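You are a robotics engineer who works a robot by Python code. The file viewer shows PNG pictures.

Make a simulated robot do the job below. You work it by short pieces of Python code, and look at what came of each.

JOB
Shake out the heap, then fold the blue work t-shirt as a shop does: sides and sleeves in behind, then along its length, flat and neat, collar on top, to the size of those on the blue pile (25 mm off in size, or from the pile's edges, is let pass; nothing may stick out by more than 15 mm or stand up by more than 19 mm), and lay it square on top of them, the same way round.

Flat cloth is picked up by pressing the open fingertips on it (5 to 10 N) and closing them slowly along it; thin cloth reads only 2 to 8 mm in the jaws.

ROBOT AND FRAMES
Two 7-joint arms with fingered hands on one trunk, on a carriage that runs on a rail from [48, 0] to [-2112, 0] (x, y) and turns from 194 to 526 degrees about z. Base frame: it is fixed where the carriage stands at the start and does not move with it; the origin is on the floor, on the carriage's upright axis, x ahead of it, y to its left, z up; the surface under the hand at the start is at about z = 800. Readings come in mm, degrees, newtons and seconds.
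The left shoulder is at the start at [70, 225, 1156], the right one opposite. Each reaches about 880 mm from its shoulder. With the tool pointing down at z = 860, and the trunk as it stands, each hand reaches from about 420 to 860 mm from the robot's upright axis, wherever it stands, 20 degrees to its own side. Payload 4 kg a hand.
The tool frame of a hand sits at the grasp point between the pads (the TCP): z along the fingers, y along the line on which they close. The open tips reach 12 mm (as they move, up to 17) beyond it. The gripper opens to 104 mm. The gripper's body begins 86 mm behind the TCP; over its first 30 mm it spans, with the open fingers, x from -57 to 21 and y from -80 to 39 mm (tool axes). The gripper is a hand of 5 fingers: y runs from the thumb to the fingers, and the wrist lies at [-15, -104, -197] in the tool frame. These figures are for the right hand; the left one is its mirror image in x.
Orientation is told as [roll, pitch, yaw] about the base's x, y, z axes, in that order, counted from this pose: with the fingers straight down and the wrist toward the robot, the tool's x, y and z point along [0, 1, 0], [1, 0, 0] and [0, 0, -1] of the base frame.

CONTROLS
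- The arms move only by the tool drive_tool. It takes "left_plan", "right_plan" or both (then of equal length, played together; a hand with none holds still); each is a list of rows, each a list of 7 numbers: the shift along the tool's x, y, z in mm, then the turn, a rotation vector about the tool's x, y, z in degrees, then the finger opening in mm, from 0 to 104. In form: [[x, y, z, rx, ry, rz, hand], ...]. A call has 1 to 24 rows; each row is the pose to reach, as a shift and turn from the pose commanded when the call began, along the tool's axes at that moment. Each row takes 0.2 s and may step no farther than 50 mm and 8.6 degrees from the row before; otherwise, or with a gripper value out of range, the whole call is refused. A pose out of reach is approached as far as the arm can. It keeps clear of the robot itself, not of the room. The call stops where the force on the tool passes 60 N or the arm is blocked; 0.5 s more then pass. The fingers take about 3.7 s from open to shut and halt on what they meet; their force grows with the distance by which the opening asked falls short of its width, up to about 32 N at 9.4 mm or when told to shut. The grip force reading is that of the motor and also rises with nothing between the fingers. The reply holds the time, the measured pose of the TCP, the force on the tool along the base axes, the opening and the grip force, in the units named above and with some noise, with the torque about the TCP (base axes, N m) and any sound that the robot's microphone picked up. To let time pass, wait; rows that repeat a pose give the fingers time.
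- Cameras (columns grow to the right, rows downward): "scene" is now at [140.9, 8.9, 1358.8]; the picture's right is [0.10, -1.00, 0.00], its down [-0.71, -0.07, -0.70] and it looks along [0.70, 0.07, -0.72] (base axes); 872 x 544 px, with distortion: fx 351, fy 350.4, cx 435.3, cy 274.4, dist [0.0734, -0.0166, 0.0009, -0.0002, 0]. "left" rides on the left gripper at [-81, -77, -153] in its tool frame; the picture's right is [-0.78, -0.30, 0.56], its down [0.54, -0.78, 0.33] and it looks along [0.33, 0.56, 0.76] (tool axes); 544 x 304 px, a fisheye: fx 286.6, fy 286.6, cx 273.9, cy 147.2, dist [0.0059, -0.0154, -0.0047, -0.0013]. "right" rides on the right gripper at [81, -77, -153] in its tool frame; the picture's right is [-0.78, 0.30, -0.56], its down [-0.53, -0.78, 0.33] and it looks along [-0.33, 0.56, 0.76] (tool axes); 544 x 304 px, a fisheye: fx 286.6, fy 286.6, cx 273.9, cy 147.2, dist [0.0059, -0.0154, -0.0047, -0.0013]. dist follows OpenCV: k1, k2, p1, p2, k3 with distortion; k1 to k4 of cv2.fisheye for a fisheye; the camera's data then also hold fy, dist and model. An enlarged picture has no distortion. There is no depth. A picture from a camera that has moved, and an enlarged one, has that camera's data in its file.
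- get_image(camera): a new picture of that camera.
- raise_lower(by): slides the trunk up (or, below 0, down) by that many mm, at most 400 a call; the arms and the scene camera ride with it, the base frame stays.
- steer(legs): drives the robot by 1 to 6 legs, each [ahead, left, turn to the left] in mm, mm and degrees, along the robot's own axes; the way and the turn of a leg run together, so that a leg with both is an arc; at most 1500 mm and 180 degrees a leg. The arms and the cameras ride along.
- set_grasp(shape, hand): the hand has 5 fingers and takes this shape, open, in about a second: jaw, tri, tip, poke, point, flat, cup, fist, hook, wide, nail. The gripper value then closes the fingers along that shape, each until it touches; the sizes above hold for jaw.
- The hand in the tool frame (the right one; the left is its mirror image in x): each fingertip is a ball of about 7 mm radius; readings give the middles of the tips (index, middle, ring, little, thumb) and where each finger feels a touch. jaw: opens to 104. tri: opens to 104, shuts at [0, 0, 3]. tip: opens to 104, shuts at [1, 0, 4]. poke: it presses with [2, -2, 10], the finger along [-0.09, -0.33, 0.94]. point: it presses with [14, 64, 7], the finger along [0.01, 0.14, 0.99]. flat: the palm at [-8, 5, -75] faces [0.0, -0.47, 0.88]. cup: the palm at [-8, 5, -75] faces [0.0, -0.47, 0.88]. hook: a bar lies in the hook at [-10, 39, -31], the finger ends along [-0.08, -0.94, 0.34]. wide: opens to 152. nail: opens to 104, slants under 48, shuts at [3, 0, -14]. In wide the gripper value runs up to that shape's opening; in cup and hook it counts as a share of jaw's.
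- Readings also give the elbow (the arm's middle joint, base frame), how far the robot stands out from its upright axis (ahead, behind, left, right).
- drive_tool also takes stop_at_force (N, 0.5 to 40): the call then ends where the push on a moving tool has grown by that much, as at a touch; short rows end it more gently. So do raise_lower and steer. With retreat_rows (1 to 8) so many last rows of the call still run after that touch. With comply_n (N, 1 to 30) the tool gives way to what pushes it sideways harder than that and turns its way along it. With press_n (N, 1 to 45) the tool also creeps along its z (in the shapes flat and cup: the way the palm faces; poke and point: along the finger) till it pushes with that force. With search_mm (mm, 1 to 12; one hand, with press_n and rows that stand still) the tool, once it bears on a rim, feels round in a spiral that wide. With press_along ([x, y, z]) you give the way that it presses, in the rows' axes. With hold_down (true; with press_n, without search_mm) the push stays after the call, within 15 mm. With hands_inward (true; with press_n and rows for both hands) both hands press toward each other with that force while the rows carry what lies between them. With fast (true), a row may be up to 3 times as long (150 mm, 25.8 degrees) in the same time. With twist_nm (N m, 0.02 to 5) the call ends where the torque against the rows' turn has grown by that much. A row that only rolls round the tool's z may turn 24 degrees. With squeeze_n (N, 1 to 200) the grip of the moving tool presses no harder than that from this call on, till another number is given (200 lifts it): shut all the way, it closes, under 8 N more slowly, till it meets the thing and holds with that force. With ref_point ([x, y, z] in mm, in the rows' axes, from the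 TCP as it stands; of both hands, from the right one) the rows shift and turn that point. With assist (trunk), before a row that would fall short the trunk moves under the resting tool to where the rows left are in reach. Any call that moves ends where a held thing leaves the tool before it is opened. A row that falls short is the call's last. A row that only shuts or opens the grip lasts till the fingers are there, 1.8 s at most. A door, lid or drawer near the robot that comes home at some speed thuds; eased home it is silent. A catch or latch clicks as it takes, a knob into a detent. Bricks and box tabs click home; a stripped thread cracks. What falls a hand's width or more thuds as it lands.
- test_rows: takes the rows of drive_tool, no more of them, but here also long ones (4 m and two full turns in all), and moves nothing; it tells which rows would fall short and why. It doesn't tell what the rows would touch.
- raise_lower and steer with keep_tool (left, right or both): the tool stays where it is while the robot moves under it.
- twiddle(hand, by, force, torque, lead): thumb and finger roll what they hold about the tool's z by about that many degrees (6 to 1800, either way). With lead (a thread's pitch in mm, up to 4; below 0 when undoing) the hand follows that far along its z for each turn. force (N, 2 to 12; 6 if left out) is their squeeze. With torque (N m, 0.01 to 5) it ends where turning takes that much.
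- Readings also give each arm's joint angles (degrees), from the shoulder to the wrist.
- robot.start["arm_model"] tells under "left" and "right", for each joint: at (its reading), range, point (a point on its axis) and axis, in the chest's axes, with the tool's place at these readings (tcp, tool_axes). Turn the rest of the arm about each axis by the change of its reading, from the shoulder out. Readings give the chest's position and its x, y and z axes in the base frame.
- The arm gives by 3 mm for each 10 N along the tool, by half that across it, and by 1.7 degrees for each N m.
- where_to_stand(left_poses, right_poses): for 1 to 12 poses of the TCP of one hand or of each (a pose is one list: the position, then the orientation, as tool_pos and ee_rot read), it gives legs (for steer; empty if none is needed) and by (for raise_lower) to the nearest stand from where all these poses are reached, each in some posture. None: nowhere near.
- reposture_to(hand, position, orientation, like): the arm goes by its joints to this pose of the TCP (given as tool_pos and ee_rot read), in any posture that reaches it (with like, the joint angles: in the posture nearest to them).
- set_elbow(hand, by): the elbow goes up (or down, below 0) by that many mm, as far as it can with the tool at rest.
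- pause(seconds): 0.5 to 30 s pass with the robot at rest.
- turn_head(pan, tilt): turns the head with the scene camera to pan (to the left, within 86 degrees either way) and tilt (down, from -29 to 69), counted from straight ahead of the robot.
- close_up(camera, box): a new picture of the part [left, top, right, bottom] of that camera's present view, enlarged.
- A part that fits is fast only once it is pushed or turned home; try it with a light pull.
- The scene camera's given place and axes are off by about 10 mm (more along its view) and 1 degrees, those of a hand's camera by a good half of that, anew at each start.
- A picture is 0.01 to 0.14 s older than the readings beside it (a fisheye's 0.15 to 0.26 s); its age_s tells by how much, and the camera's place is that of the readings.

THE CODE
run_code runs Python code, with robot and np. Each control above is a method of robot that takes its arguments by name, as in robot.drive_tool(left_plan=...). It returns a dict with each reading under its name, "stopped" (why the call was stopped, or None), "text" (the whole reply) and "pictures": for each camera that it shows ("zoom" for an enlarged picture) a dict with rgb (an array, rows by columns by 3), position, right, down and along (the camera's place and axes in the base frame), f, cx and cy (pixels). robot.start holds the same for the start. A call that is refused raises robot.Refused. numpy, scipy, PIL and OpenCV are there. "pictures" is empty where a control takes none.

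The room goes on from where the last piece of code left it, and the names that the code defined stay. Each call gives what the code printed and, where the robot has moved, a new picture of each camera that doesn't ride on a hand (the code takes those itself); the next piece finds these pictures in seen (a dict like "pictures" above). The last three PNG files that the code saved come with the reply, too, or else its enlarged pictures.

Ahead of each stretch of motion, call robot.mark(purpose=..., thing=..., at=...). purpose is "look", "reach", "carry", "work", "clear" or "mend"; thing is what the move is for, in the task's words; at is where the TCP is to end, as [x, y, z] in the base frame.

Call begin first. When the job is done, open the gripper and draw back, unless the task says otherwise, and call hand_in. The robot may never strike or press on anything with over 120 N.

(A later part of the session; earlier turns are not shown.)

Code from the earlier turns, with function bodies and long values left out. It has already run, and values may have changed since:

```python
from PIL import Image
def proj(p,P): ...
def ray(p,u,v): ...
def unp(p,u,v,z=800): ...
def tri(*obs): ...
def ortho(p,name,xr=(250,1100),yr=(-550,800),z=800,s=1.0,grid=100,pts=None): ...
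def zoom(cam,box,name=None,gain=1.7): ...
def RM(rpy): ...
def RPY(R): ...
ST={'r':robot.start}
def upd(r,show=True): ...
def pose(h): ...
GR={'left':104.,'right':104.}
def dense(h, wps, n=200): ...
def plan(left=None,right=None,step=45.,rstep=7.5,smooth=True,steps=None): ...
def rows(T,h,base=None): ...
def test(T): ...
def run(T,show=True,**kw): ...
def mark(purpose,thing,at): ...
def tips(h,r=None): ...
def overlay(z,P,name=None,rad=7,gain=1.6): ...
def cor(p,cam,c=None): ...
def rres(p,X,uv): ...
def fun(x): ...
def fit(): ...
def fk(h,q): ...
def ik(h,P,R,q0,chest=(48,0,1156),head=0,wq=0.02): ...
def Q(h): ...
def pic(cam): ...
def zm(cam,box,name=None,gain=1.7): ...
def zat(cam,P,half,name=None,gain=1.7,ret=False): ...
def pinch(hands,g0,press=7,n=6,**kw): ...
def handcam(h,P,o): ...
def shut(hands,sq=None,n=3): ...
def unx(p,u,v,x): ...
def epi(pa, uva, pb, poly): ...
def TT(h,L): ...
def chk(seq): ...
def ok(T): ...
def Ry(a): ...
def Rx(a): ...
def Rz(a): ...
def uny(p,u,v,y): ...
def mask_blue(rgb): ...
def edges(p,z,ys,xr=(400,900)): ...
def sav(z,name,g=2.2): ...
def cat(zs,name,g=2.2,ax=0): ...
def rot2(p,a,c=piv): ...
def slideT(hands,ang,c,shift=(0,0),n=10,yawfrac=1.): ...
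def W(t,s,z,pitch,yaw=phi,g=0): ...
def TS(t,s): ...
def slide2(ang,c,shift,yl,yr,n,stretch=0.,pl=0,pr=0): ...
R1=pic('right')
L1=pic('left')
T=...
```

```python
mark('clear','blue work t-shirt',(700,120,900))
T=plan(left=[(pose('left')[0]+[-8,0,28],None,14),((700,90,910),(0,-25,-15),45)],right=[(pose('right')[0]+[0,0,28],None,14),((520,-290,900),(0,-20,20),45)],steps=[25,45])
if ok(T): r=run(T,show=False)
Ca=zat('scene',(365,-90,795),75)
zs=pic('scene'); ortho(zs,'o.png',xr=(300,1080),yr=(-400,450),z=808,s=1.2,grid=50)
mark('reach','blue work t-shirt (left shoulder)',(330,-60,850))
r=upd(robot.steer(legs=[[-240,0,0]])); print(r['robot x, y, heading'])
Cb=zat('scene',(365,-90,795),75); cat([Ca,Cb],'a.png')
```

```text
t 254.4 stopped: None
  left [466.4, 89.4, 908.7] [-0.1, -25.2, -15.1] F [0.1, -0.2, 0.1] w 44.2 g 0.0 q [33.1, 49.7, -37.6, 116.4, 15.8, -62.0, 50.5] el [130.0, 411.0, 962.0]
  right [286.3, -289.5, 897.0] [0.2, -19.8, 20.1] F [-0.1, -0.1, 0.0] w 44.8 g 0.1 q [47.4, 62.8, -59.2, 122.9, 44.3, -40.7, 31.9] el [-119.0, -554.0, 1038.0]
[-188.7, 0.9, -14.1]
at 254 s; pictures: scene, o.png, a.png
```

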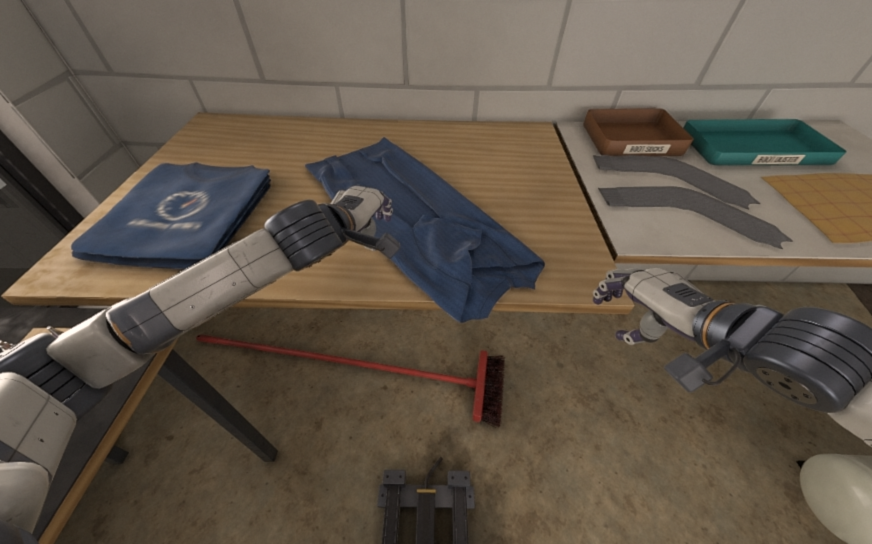

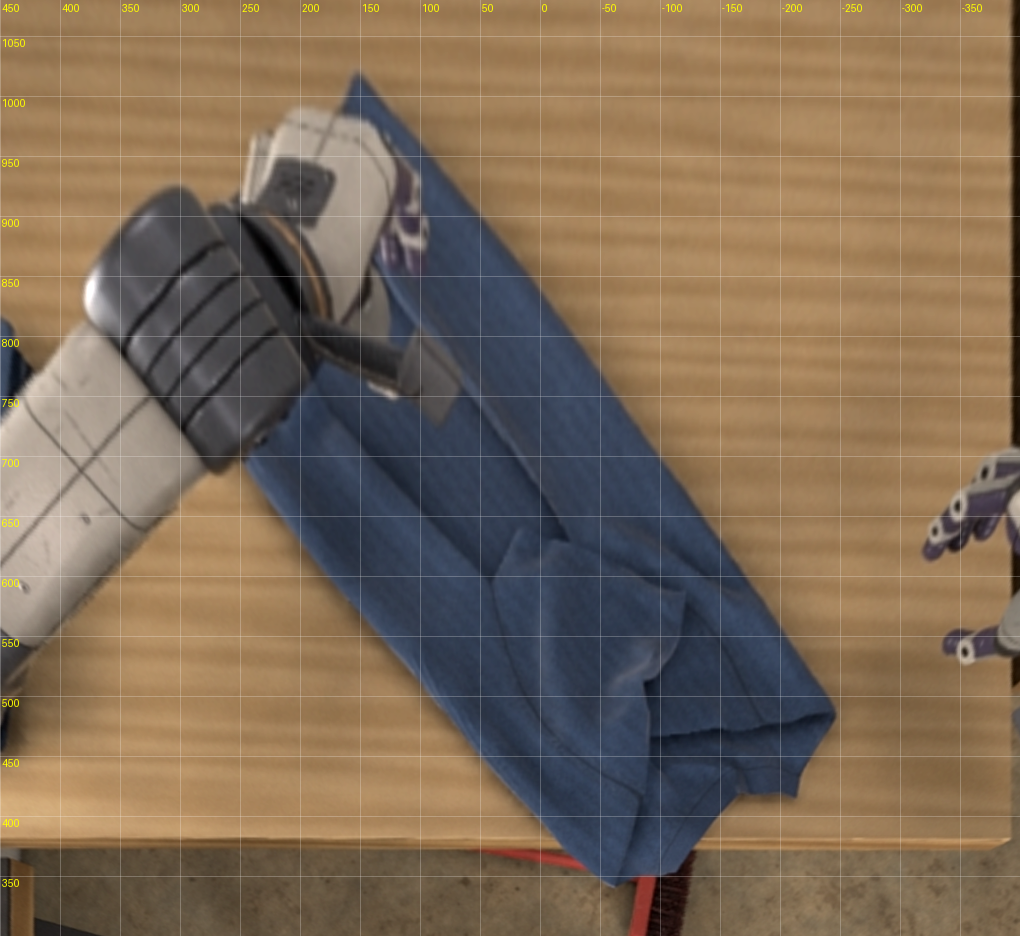

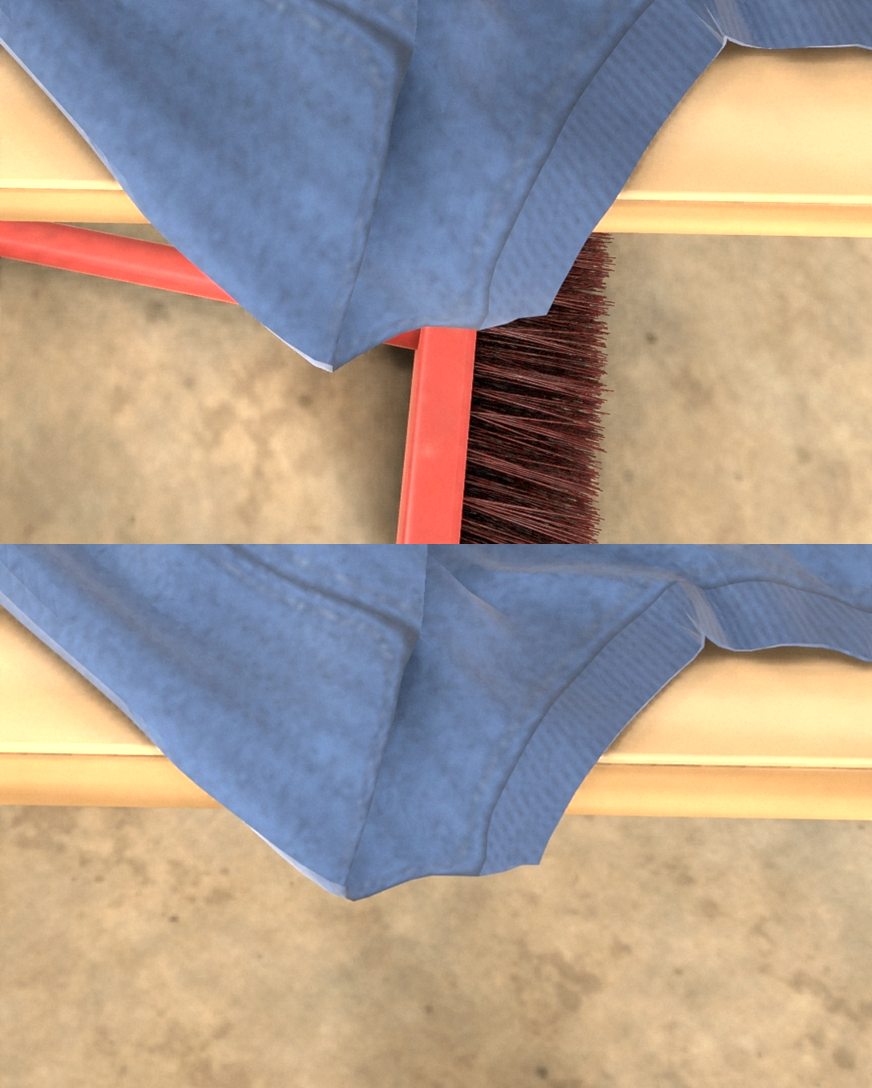

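```python
print(pose('left'),pose('right'),GR)
p=pic('scene')
from PIL import Image
Image.fromarray(p['rgb']).save('s.png')
```

```text
(array([466.4,  89.4, 908.7]), array([[ 0.26,  0.87,  0.41],
       [ 0.97, -0.24, -0.11],
       [-0.  ,  0.43, -0.9 ]])) (array([ 286.3, -289.5,  897. ]), array([[-0.34,  0.88,  0.32],
       [ 0.94,  0.32,  0.12],
       [ 0.  ,  0.34, -0.94]])) {'left': 45.0, 'right': 45.0}
at 254 s; pictures: s.png
```

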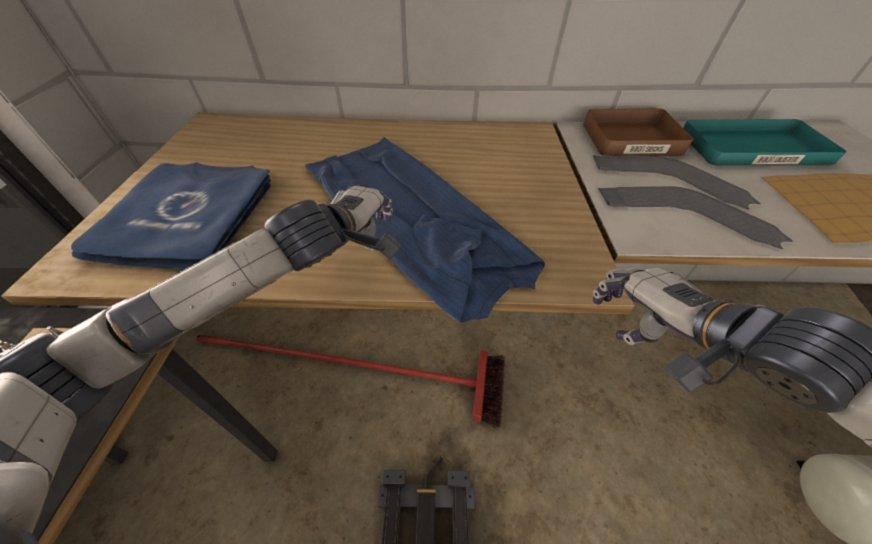

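```python
Z=zm('scene',[380,190,580,340],'z1.png',2.0)
print(Z['rgb'].shape)
Image.fromarray(np.clip(Ca['rgb']*2.,0,255).astype(np.uint8)).save('ca.png')
Image.fromarray(np.clip(Cb['rgb']*2.,0,255).astype(np.uint8)).save('cb.png')
print(tri((Ca,333,371),(Cb,352,356)),tri((Ca,548,315),(Cb,540,321)))
print(Ca['position'],Cb['position'])
```

```text
(545, 872, 3)
(array([347.49, -66.15, 780.3 ]), [1.0, 1.0]) (array([ 361.76, -119.6 ,  777.82]), [0.1, 0.1])
[ 198.52  -14.19 1346.64] [ -36.69  -14.61 1346.76]
at 254 s; pictures: z1.png, ca.png, cb.png
```

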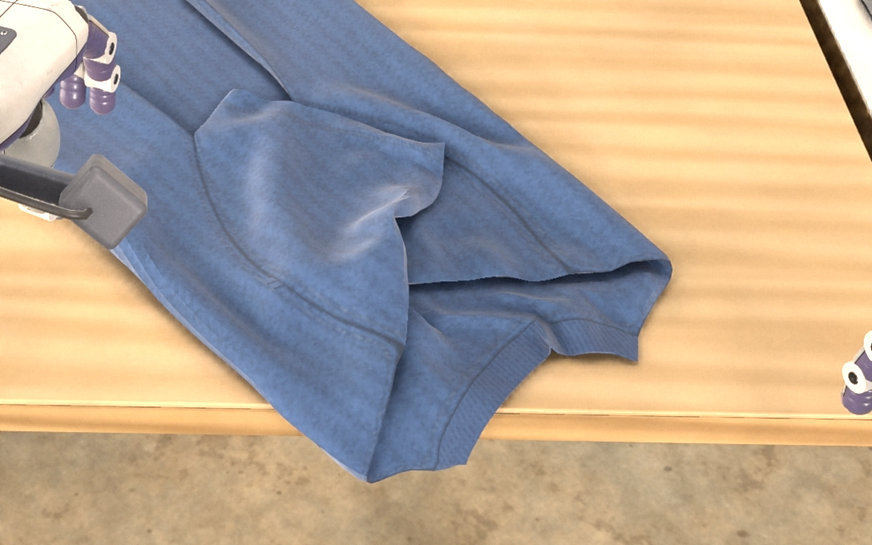

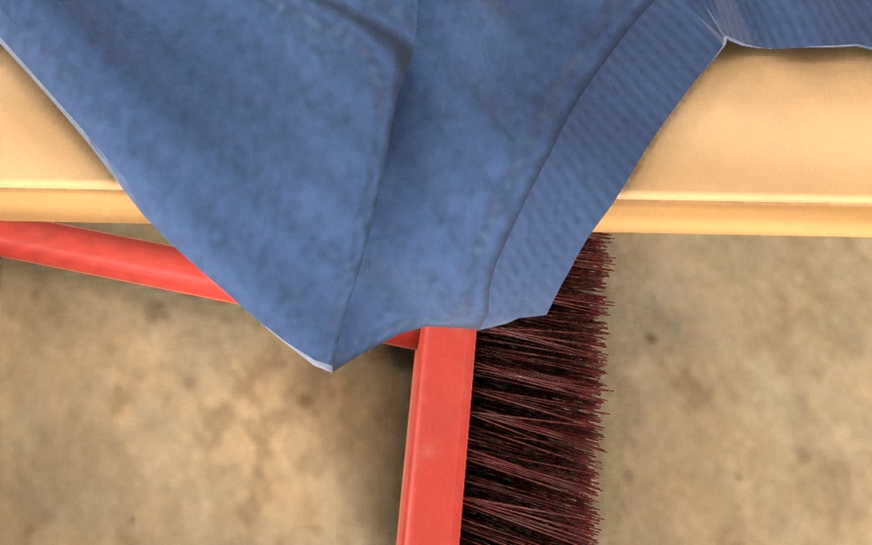

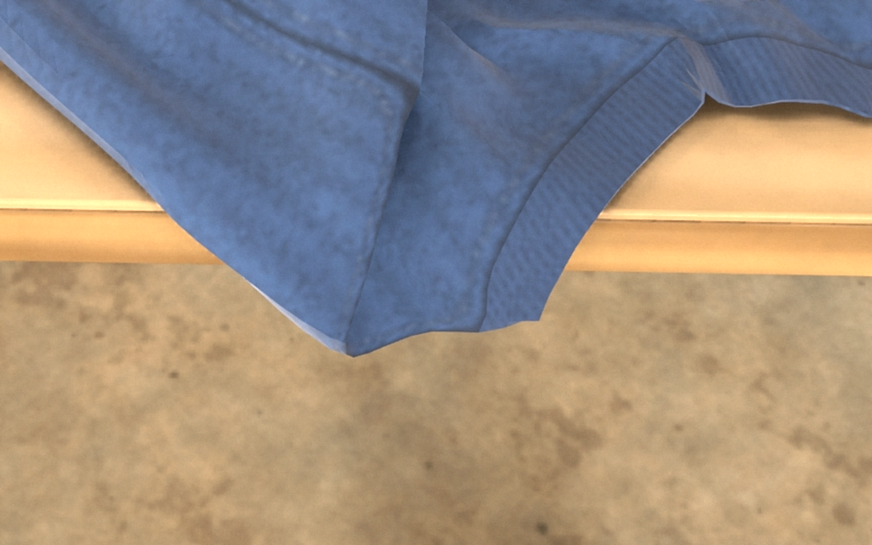

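```python
for h in ('left','right'): print(h,[j['range'] for j in robot.start['arm_model'][h]['joints']] if 'joints' in robot.start['arm_model'][h] else robot.start['arm_model'][h])
print(Q('left'),Q('right'),ST['r']['chest position'],ST['r']['robot x, y, heading'])
for uv in [(120,185),(392,190),(620,190),(410,100),(722,40)]: print(uv,unp(Ca,*uv,806).round())
for nm,uv in dict(Rcorner=(672,265),Rneck=(637,360),cuffLa=(443,145),cuffLb=(235,92),armpit=(195,135),shL=(403,345),backneck=(550,350)).items(): print(nm,unp(Z,*uv,808).round())
```

```text
left {'at': [62.48, 53.83, -36.7, 112.66, 57.96, -96.9, 39.88], 'range': [[-66.0, 170.0], [-23.0, 147.0], [-147.0, 147.0], [2.0, 144.0], [-164.0, 164.0], [-115.0, 115.0], [-172.0, 172.0]], 'point': [[70.0, 155.0, 0.0], [70.0, 225.0, 0.0], [123.4, 307.3, -27.8], [263.9, 492.4, -82.9], [334.5, 439.4, -27.3], [450.9, 300.9, 93.5], [484.1, 300.9, 49.7]], 'axis': [[0.0, -1.0, 0.0], [0.462, 0.0, 0.8869], [-0.5234, -0.8073, 0.2727], [0.2979, -0.4732, -0.8291], [-0.535, 0.6365, -0.5555], [-0.5121, -0.7673, -0.386], [-0.6028, 0.0009, 0.7979]], 'slides': [False, False, False, False, False, False, False], 'tcp': [555.6, 285.7, -103.6], 'tool_axes': [[0.0006, 1.0, -0.0007], [1.0, -0.0006, 0.0013], [0.0013, -0.0007, -1.0]]}
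right {'at': [92.22, 41.01, -78.56, 102.67, -117.91, 83.91, -119.42], 'range': [[-66.0, 170.0], [-23.0, 147.0], [-147.0, 147.0], [2.0, 144.0], [-164.0, 164.0], [-115.0, 115.0], [-172.0, 172.0]], 'point': [[70.0, -155.0, 0.0], [70.0, -225.0, 0.0], [146.9, -291.9, 3.0], [339.0, -433.3, 14.4], [403.0, -354.2, 37.6], [501.8, -165.9, 83.6], [535.0, -165.8, 39.7]], 'axis': [[0.0, -1.0, 0.0], [0.0388, 0.0, -0.9992], [0.7541, -0.6561, 0.0293], [-0.1681, -0.1497, 0.9743], [0.454, 0.8656, 0.2113], [-0.6945, 0.4924, -0.5246], [0.6031, 0.0008, -0.7977]], 'slides': [False, False, False, False, False, False, False], 'tcp': [606.6, -150.6, -113.5], 'tool_axes': [[0.0006, 1.0, 0.0015], [1.0, -0.0006, 0.0016], [0.0016, 0.0015, -1.0]]}
[ 33.1  49.7 -37.6 116.4  15.8 -62.   50.5] [ 47.4  62.8 -59.2 122.9  44.3 -40.7  31.9] [-189.3, -0.3, 1145.5] [-188.7, 0.9, -14.1]
(120, 185) [382. -13. 806.]
(392, 190) [382. -79. 806.]
(620, 190) [ 383. -135.  806.]
(410, 100) [404. -85. 806.]
(722, 40) [ 421. -167.  806.]
Rcorner [ 485. -247.  808.]
Rneck [ 412. -214.  808.]
cuffLa [ 588. -121.  808.]
cuffLb [639.  14. 808.]
armpit [594.  38. 808.]
shL [420. -86. 808.]
backneck [ 418. -167.  808.]
at 254 s; pictures: none, as the robot has not moved
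```

```python
for ch,hd in [((-189,0,1145),-14),((-300,0,1145),-14),((-300,0,1100),-5)]:
  for yaw in (0,10,20):
    print(ch,hd,yaw)
    chk([(ch,hd,((330,-20,890),(0,-50,yaw/2)),None),(ch,hd,((305,-65,795),(0,-80,yaw)),None),(ch,hd,((370,-52,805),(0,-80,yaw)),None),(ch,hd,((230,-103,830),(0,-60,yaw)),None)])
```

```text
(-189, 0, 1145) -14 0
 l q[16, 24, -58, 124, -56, -83, 69] e0 el[59, 297, 843] wr[112, -5, 937]
 l q[17, 16, -75, 85, -97, -91, 107] e0 el[48, 251, 828] wr[93, -50, 726]
 l q[22, 18, -72, 82, -92, -86, 110] e0 el[78, 255, 841] wr[158, -37, 736]
 l q[10, 11, -75, 106, -84, -90, 82] e0 el[6, 232, 814] wr[7, -88, 838]
(-189, 0, 1145) -14 10
 l q[18, 21, -60, 122, -58, -90, 69] e0 el[67, 279, 841] wr[111, -24, 937]
 l q[18, 10, -76, 80, -95, -100, 102] e0 el[51, 215, 826] wr[93, -87, 726]
 l q[23, 12, -72, 77, -90, -94, 105] e0 el[81, 220, 839] wr[158, -74, 736]
 l q[12, 5, -76, 100, -86, -100, 81] e0 el[10, 193, 813] wr[8, -127, 838]
(-189, 0, 1145) -14 20
 l q[20, 19, -62, 119, -60, -95, 70] e0 el[74, 260, 841] wr[112, -43, 937]
 l q[21, 4, -76, 73, -92, -108, 98] e0 el[55, 177, 828] wr[100, -123, 726]
 l q[25, 6, -72, 70, -88, -103, 101] e0 el[84, 182, 840] wr[165, -110, 736]
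 l q[15, -1, -76, 93, -86, -110, 80] e0 el[16, 155, 818] wr[15, -165, 838]
(-300, 0, 1145) -14 0
 l q[25, 24, -50, 110, -46, -72, 72] e0 el[-5, 285, 864] wr[112, -5, 937]
 l q[25, 14, -69, 72, -92, -82, 116] e0 el[-19, 226, 845] wr[93, -50, 726]
 l q[31, 14, -66, 64, -90, -77, 121] e0 el[10, 219, 862] wr[158, -37, 736]
 l q[19, 12, -66, 99, -74, -80, 86] e0 el[-53, 227, 829] wr[7, -88, 838]
(-300, 0, 1145) -14 10
 l q[27, 21, -52, 108, -48, -78, 73] e0 el[2, 268, 864] wr[111, -24, 937]
 l q[27, 8, -70, 66, -89, -91, 111] e0 el[-15, 190, 846] wr[93, -87, 726]
 l q[33, 8, -67, 58, -86, -85, 116] e0 el[14, 182, 864] wr[158, -74, 736]
 l q[21, 6, -67, 92, -75, -91, 85] e0 el[-48, 189, 830] wr[8, -127, 838]
(-300, 0, 1145) -14 20
 l q[29, 19, -54, 105, -50, -84, 74] e0 el[9, 252, 865] wr[112, -43, 937]
 l q[30, 2, -70, 57, -85, -99, 108] e0 el[-10, 150, 853] wr[100, -123, 726]
 l q[36, 1, -67, 49, -82, -93, 114] e0 el[17, 139, 873] wr[165, -110, 736]
 l q[24, 0, -68, 85, -76, -101, 85] e0 el[-42, 150, 837] wr[15, -165, 838]
(-300, 0, 1100) -5 0
 l q[34, 15, -55, 107, -40, -72, 66] e0 el[-8, 273, 832] wr[112, -5, 937]
 l q[31, 9, -75, 74, -89, -78, 111] e0 el[-29, 234, 813] wr[93, -50, 726]
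 l q[37, 8, -72, 65, -86, -73, 117] e0 el[0, 225, 833] wr[158, -37, 736]
 l q[25, 6, -71, 99, -69, -79, 80] e0 el[-58, 223, 796] wr[7, -88, 838]
(-300, 0, 1100) -5 10
 l q[36, 13, -57, 105, -43, -78, 67] e0 el[-2, 258, 834] wr[111, -24, 937]
 l q[33, 3, -76, 68, -85, -87, 106] e0 el[-23, 198, 817] wr[93, -87, 726]
 l q[39, 1, -74, 59, -82, -82, 112] e0 el[4, 188, 838] wr[158, -74, 736]
 l q[27, 0, -73, 93, -71, -89, 80] e0 el[-52, 186, 800] wr[8, -127, 838]
(-300, 0, 1100) -5 20
 l q[37, 10, -59, 102, -45, -83, 69] e0 el[5, 242, 837] wr[112, -43, 937]
 l q[35, -4, -77, 59, -82, -96, 104] e0 el[-18, 157, 826] wr[100, -123, 726]
 l q[41, -6, -74, 49, -79, -90, 110] e0 el[7, 145, 849] wr[165, -110, 736]
 l q[30, -6, -73, 84, -72, -99, 80] e0 el[-45, 148, 810] wr[15, -165, 838]
at 254 s; pictures: none, as the robot has not moved
```

```python
mark('reach','blue work t-shirt (left shoulder corner)',(370,-56,805))
T=plan(left=[((345,-15,895),(0,-50,2),52),((300,-68,830),(0,-74,10),56),((318,-67,795),(0,-80,12),56)],step=40)
if ok(T): run(T)
pl=pic('left'); Image.fromarray(np.clip(pl['rgb']*1.8,0,255).astype(np.uint8)).resize((1088,608)).save('l.png')
print(tips('left'))
print(proj(pl,np.array([347.5,-66,780.]))*2)
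```

```text
t 256.9 stopped: None
  left [318.4, -66.9, 794.6] [-0.7, -80.4, 12.7] F [-0.1, -0.1, 0.3] w 54.6 g 0.1 q [16.4, 7.6, -69.9, 76.2, -97.9, -96.9, 102.7] el [40.0, 201.0, 822.0]
  right [286.7, -289.4, 896.7] [0.2, -19.8, 20.1] F [0.3, 0.1, 0.1] w 44.8 g 0.0 q [47.3, 62.8, -59.2, 122.9, 44.2, -40.7, 31.9] el [-119.0, -554.0, 1038.0]
[[329.43 -70.72 829.13]
 [325.4  -54.3  828.37]
 [318.57 -38.06 829.2 ]
 [303.86 -26.87 832.83]
 [314.98 -67.8  759.9 ]]
[621.87 418.66]
at 257 s; pictures: scene, l.png
```

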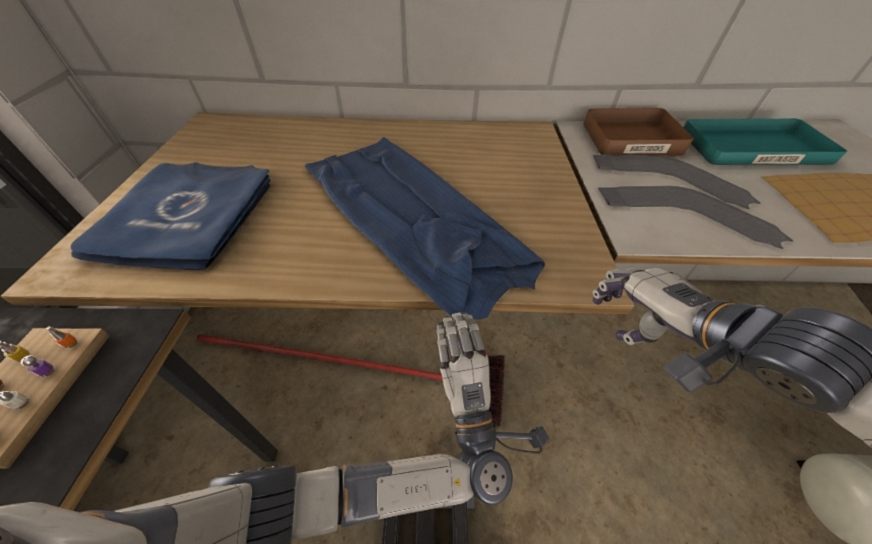

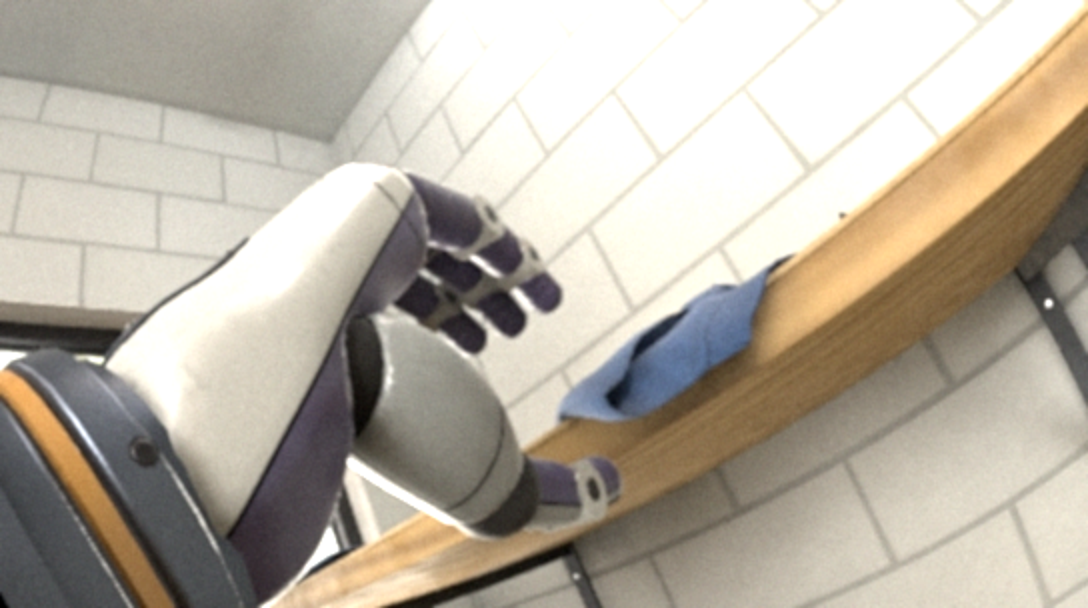

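```python
T=plan(left=[((358,-59,790),(0,-80,12),56),((369,-56,806),(0,-80,12),50)],step=22,smooth=False)
if ok(T): run(T,False)
r=shut(['left'],22,3)
print(tips('left')); print(r['text'][:900])
pl=pic('left'); Image.fromarray(np.clip(pl['rgb']*1.5,0,255).astype(np.uint8)).resize((1088,608)).save('l.png')
Z=zm('scene',[380,210,580,360],'z1.png',2.0)
```

```text
t 260.8 stopped: None
  left [368.6, -56.9, 807.6] [0.3, -79.9, 11.7] F [0.2, -0.6, 3.4] w 0.0 g 21.5 q [20.9, 9.6, -67.7, 75.7, -93.4, -92.9, 103.8] el [67.0, 207.0, 832.0]
  right [286.3, -289.8, 896.6] [0.2, -19.8, 20.1] F [0.2, -0.1, -0.2] w 44.8 g 0.1 q [47.3, 62.8, -59.2, 122.8, 44.2, -40.7, 31.9] el [-119.0, -554.0, 1038.0]
[[375.81 -59.46 811.72]
 [372.23 -43.86 810.25]
 [363.56 -29.24 807.68]
 [349.52 -17.2  811.93]
 [370.4  -56.2  796.09]]
time: 260.8
left_tool_pos: [368.6, -56.9, 807.6]
left_ee_rot: [0.3, -79.9, 11.7]
left_wrist_force: [0.2, -0.6, 3.4]
left_mean force: [0.01, -0.01, 1.06]
left_moment: [-0.01, -0.16, -0.05]
left_gripper_width: 0.0
left_grasp_force: 21.5
left_shape: jaw
left_fingertips: [[-4.0, 5.2, 5.7], [12.0, 3.7, 5.7], [28.1, 0.2, 0.8], [42.8, 2.4, -11.0], [0.3, -11.0, 3.9]]
left_joint angles: [20.9, 9.6, -67.7, 75.7, -93.4, -92.9, 103.8]
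left_elbow: [67.0, 207.0, 832.0]
right_tool_pos: [286.3, -289.8, 896.6]
right_ee_rot: [0.2, -19.8, 20.1]
right_wrist_force: [0.2, -0.1, -0.2]
right_mean force: [0.24, -0.05, -0.16]
right_moment: [0.0, -0.02, 0.02]
right_gripper_width: 44.8
right_grasp_force: 0.1
right_shape: jaw
right_fingertips: [[5.5, 29.1, 3.6], [-10.9, 29.6, 4.0], [-27.8, 29.8, 0.2], [-42.5, 31.8, -12.1], [-1.6, -31.5, 3.2]]
right_joint angles: [47.3, 62.8, -59.2, 122.8, 44.2, -40.7, 31.9]
right_el
at 261 s; pictures: scene, l.png, z1.png
```

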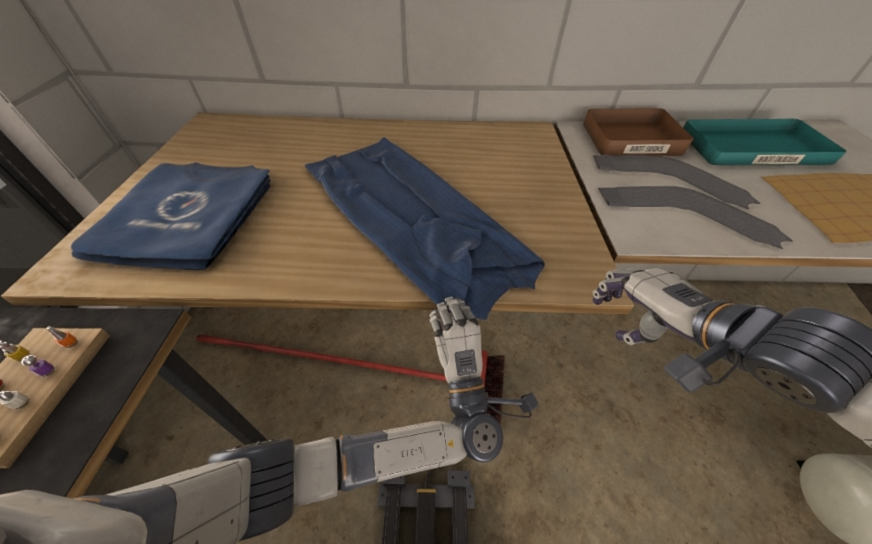

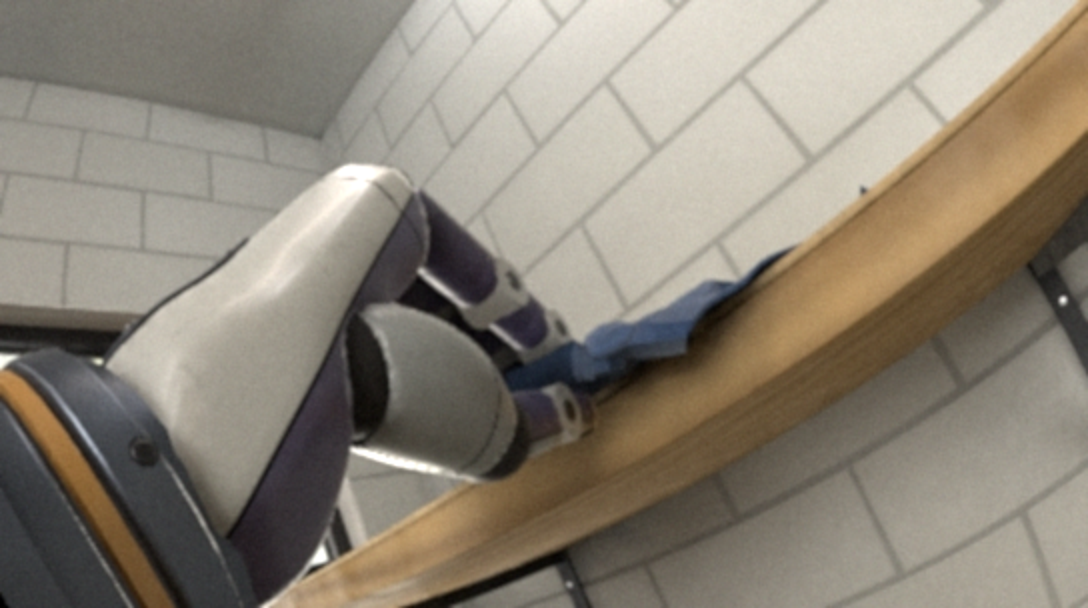

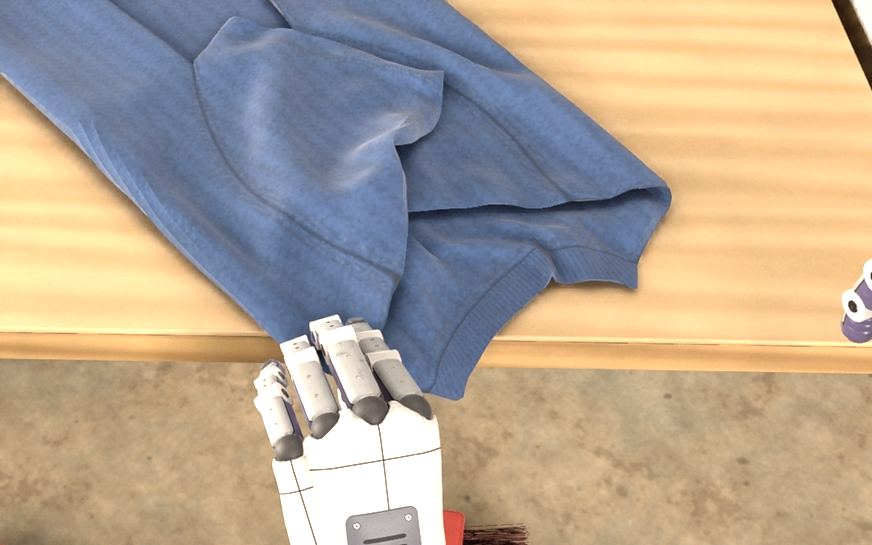

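```python
Rr=RM((0,-22,35)); th=np.array([-1.6,-31.5,3.2])
Pt=np.array([533,-190,820.])-Rr@th; print(Pt)
mark('reach','blue work t-shirt (right shoulder)',Pt-[0,0,8])
T=plan(right=[((500,-200,880),(0,-22,32),45),(Pt,Rr,45)],step=42)
if ok(T):
    run(T,False)
    r=robot.drive_tool(right_plan=[[0,0,0,0,0,0,45.]]*4,press_n=5,press_along=(Rr.T@np.array([0,0,-1.])).tolist()); upd(r)
print(tips('right'), r['right_mean force'])
Z=zm('scene',[380,180,600,350],'z1.png',2.0)
```

```text
[ 555.02 -172.62  834.77]
t 264.4 stopped: None
  left [368.5, -56.7, 807.7] [0.3, -79.9, 11.7] F [0.0, -0.2, 3.6] w 0.0 g 22.1 q [20.9, 9.6, -67.7, 75.7, -93.4, -92.9, 103.8] el [67.0, 207.0, 833.0]
  right [554.8, -172.4, 827.0] [-0.1, -22.2, 35.0] F [0.1, -0.3, 0.9] w 44.8 g 0.0 q [63.5, 9.8, -62.1, 44.3, 88.6, -32.7, -38.8] el [112.0, -350.0, 1003.0]
[[ 574.84 -151.66  834.65]
 [ 584.74 -164.75  834.5 ]
 [ 593.39 -179.31  838.12]
 [ 599.51 -192.95  850.29]
 [ 533.38 -188.01  813.59]] [0.07, 0.03, 0.21]
at 265 s; pictures: scene, z1.png
```

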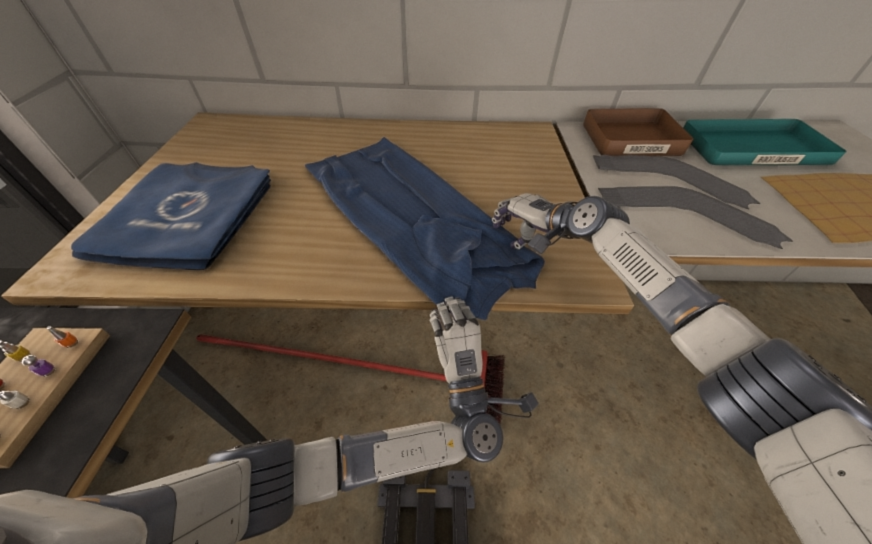

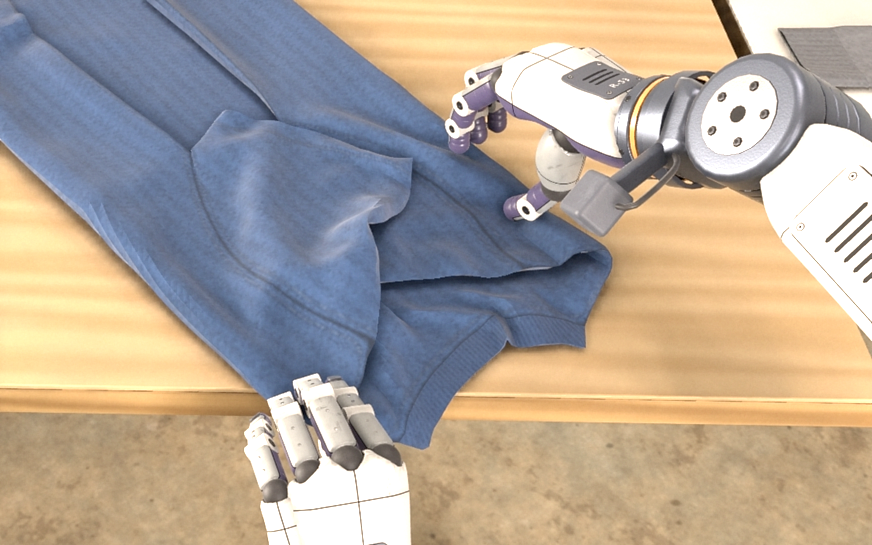

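```python
r=robot.drive_tool(right_plan=[[0,0,0,0,0,0,45.]]*4,press_n=4.5,press_along=(Rr.T@np.array([0,0,-1.])).tolist()); upd(r)
print(tips('right'), r['right_mean force'])
if r['right_wrist_force'][2]>2.5:
    Pr,Rn=pose('right'); zr=Pr[2]-0.3*r['right_wrist_force'][2]*0.5
    Re=RM((0,-22,28)); tt=tips('right')[4]; off=Rn.T@(tt-Pr)
    Pe=np.array([401,-215,0.])-Re@off; Pe[2]=zr
    mark('work','blue work t-shirt (draw shoulders to the table edge)',Pe)
    T=plan(left=[((345,-57,812),(0,-76,10),0),((252,-56,818),(0,-66,5),0)],right=[(np.r_[(Pr*0.79+Pe*0.21)[:2],zr],(0,-22,33.5),45),(Pe,Re,45)],step=18)
    if ok(T): run(T)
    print(tips('right'))
Z=zm('scene',[360,200,600,400],'z1.png',2.0)
```

```text
t 265.8 stopped: None
  left [368.1, -56.6, 807.9] [0.2, -80.0, 11.8] F [0.3, -0.2, 3.2] w 0.0 g 22.0 q [20.9, 9.6, -67.7, 75.7, -93.4, -92.9, 103.8] el [67.0, 207.0, 833.0]
  right [555.1, -173.4, 826.1] [-0.1, -22.1, 35.0] F [-0.3, -0.2, 4.0] w 44.8 g 0.1 q [63.5, 9.5, -61.9, 43.6, 88.9, -32.9, -39.6] el [112.0, -348.0, 1003.0]
[[ 575.15 -152.66  833.7 ]
 [ 585.05 -165.74  833.55]
 [ 593.71 -180.3   837.17]
 [ 599.85 -193.92  849.34]
 [ 533.66 -189.03  812.74]] [0.12, -0.54, 2.9]
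t 268.1 stopped: None
  left [252.5, -54.9, 816.2] [0.3, -65.5, 4.8] F [0.3, 0.0, 0.1] w 0.0 g 22.1 q [8.9, 16.0, -72.5, 103.3, -89.3, -91.8, 88.7] el [8.0, 260.0, 818.1]
  right [424.8, -201.0, 826.1] [0.2, -22.0, 27.9] F [1.0, -0.2, 5.6] w 45.4 g 0.0 q [51.6, 34.1, -64.5, 90.4, 48.9, -33.1, 12.1] el [8.0, -463.0, 971.0]
[[ 447.25 -182.88  833.68]
 [ 455.49 -197.07  833.44]
 [ 462.32 -212.59  836.99]
 [ 466.81 -226.9   849.09]
 [ 401.57 -213.86  812.78]]
at 268 s; pictures: scene, z1.png
```

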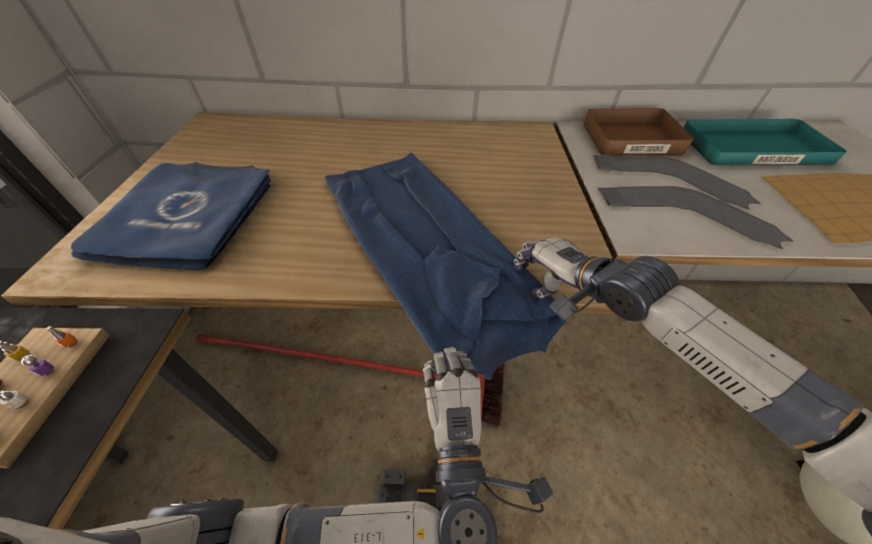

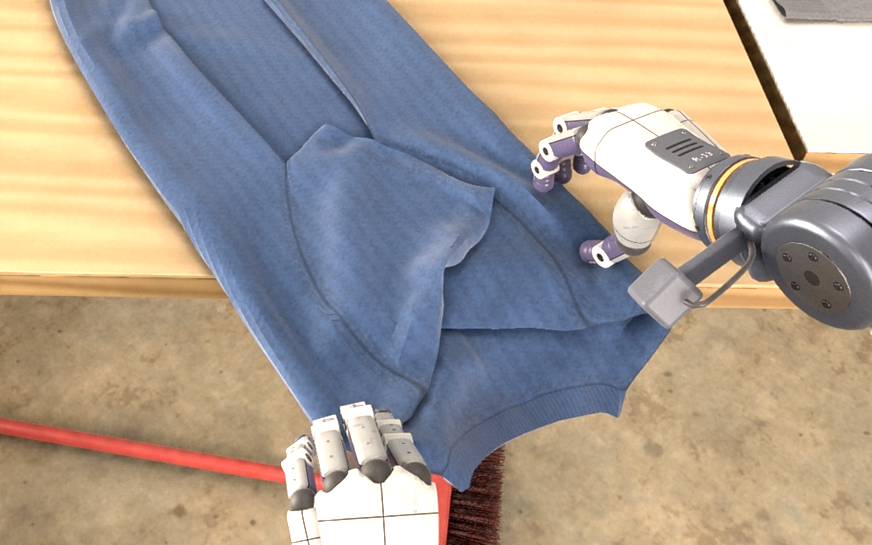

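```python
pr=pic('right'); Image.fromarray(np.clip(pr['rgb']*1.5,0,255).astype(np.uint8)).resize((1088,608)).save('r.png')
pl=pic('left'); Image.fromarray(np.clip(pl['rgb']*1.5,0,255).astype(np.uint8)).resize((1088,608)).save('l.png')
ps=pic('scene'); ortho(ps,'o.png',xr=(200,1050),yr=(-400,500),z=806)
```

```text
at 269 s; pictures: r.png, l.png, o.png
```

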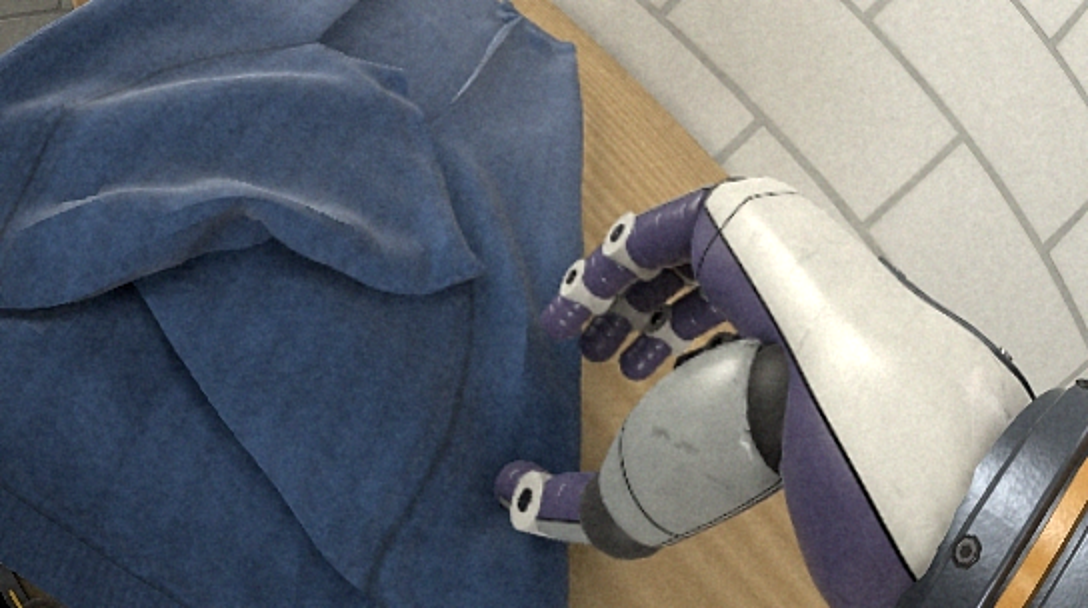

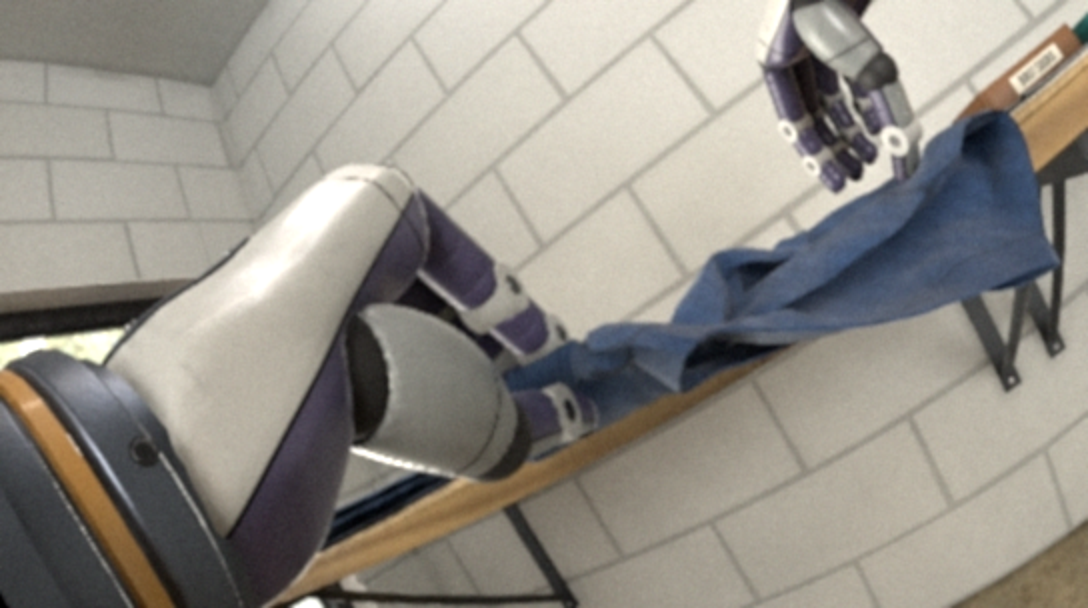

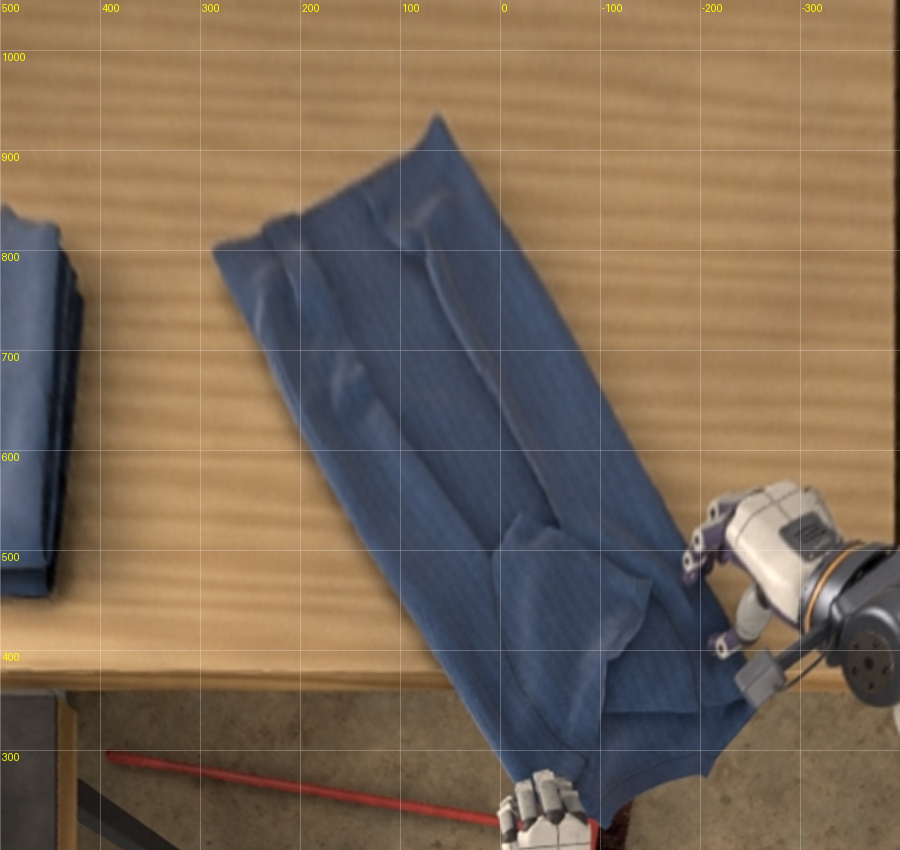

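```python
print('neck',tri((pl,1058/2,262/2),(Z,620,415)))
print('corner',tri((pl,1008/2,112/2),(Z,668,325)))
print('loop in',tri((pl,968/2,122/2),(Z,640,315)))
print('Lneck',tri((pl,682/2,390/2),(Z,463,490)))
zl=zm('left',[400,20,544,170],'zl.png',1.3)
Z2=zm('scene',[500,270,600,370],'z2.png',2.0)
```

```text
neck (array([ 305.64, -229.37,  749.81]), [0.6, 0.6])
corner (array([ 342.81, -258.19,  805.54]), [1.7, 1.7])
loop in (array([ 345.49, -238.2 ,  812.95]), [2.1, 2.1])
Lneck (array([ 223.84, -104.43,  797.96]), [2.6, 2.6])
at 269 s; pictures: zl.png, z2.png
```

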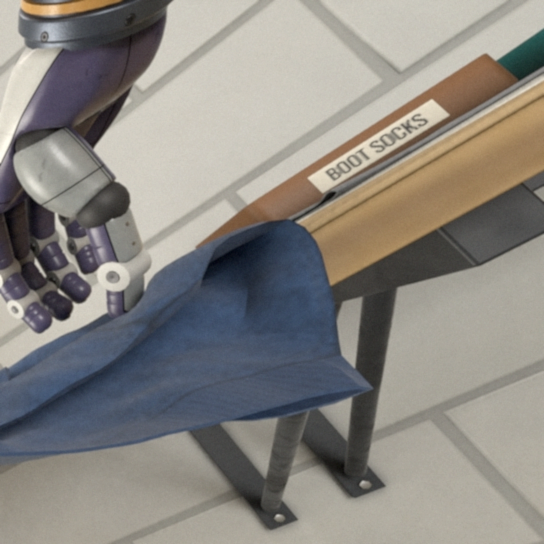

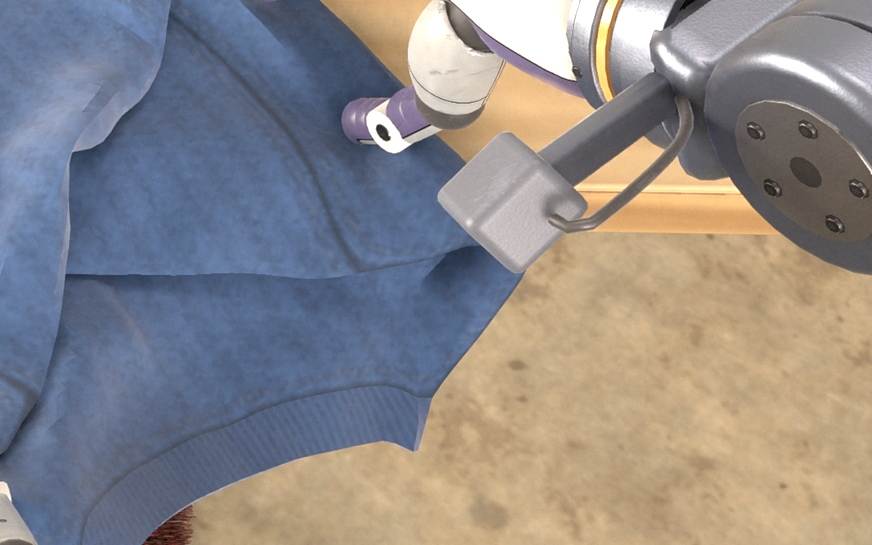

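```python
mark('reach','blue work t-shirt (right shoulder corner)',(364,-236,808))
T=plan(right=[((418,-215,858),(0,-28,31),50),((345,-280,858),(0,-66,46),56),((322,-288,802),(0,-80,50),56)],step=38)
if ok(T): run(T)
pr=pic('right'); Image.fromarray(np.clip(pr['rgb']*1.5,0,255).astype(np.uint8)).resize((1088,608)).save('r.png')
Z2=zm('scene',[500,270,600,370],'z2.png',2.0)
zl=zm('left',[400,20,544,170],'zl.png',1.3)
print(tips('right'))
```

```text
t 271.8 stopped: None
  left [253.2, -55.6, 816.6] [0.3, -65.6, 4.8] F [0.3, 0.1, 0.1] w 0.0 g 22.2 q [9.0, 15.9, -72.4, 103.4, -89.3, -91.8, 88.6] el [8.0, 259.0, 818.0]
  right [323.0, -288.7, 798.9] [-0.1, -79.7, 50.2] F [0.7, 0.6, -0.9] w 54.9 g 0.0 q [17.7, 17.9, -8.0, 56.1, 142.8, -78.9, -115.4] el [-87.0, -363.0, 842.0]
[[ 324.   -276.73  833.4 ]
 [ 337.59 -288.23  832.81]
 [ 348.81 -301.    833.6 ]
 [ 352.7  -319.73  837.08]
 [ 321.04 -291.53  762.73]]
at 272 s; pictures: scene, r.png, z2.png, zl.png
```

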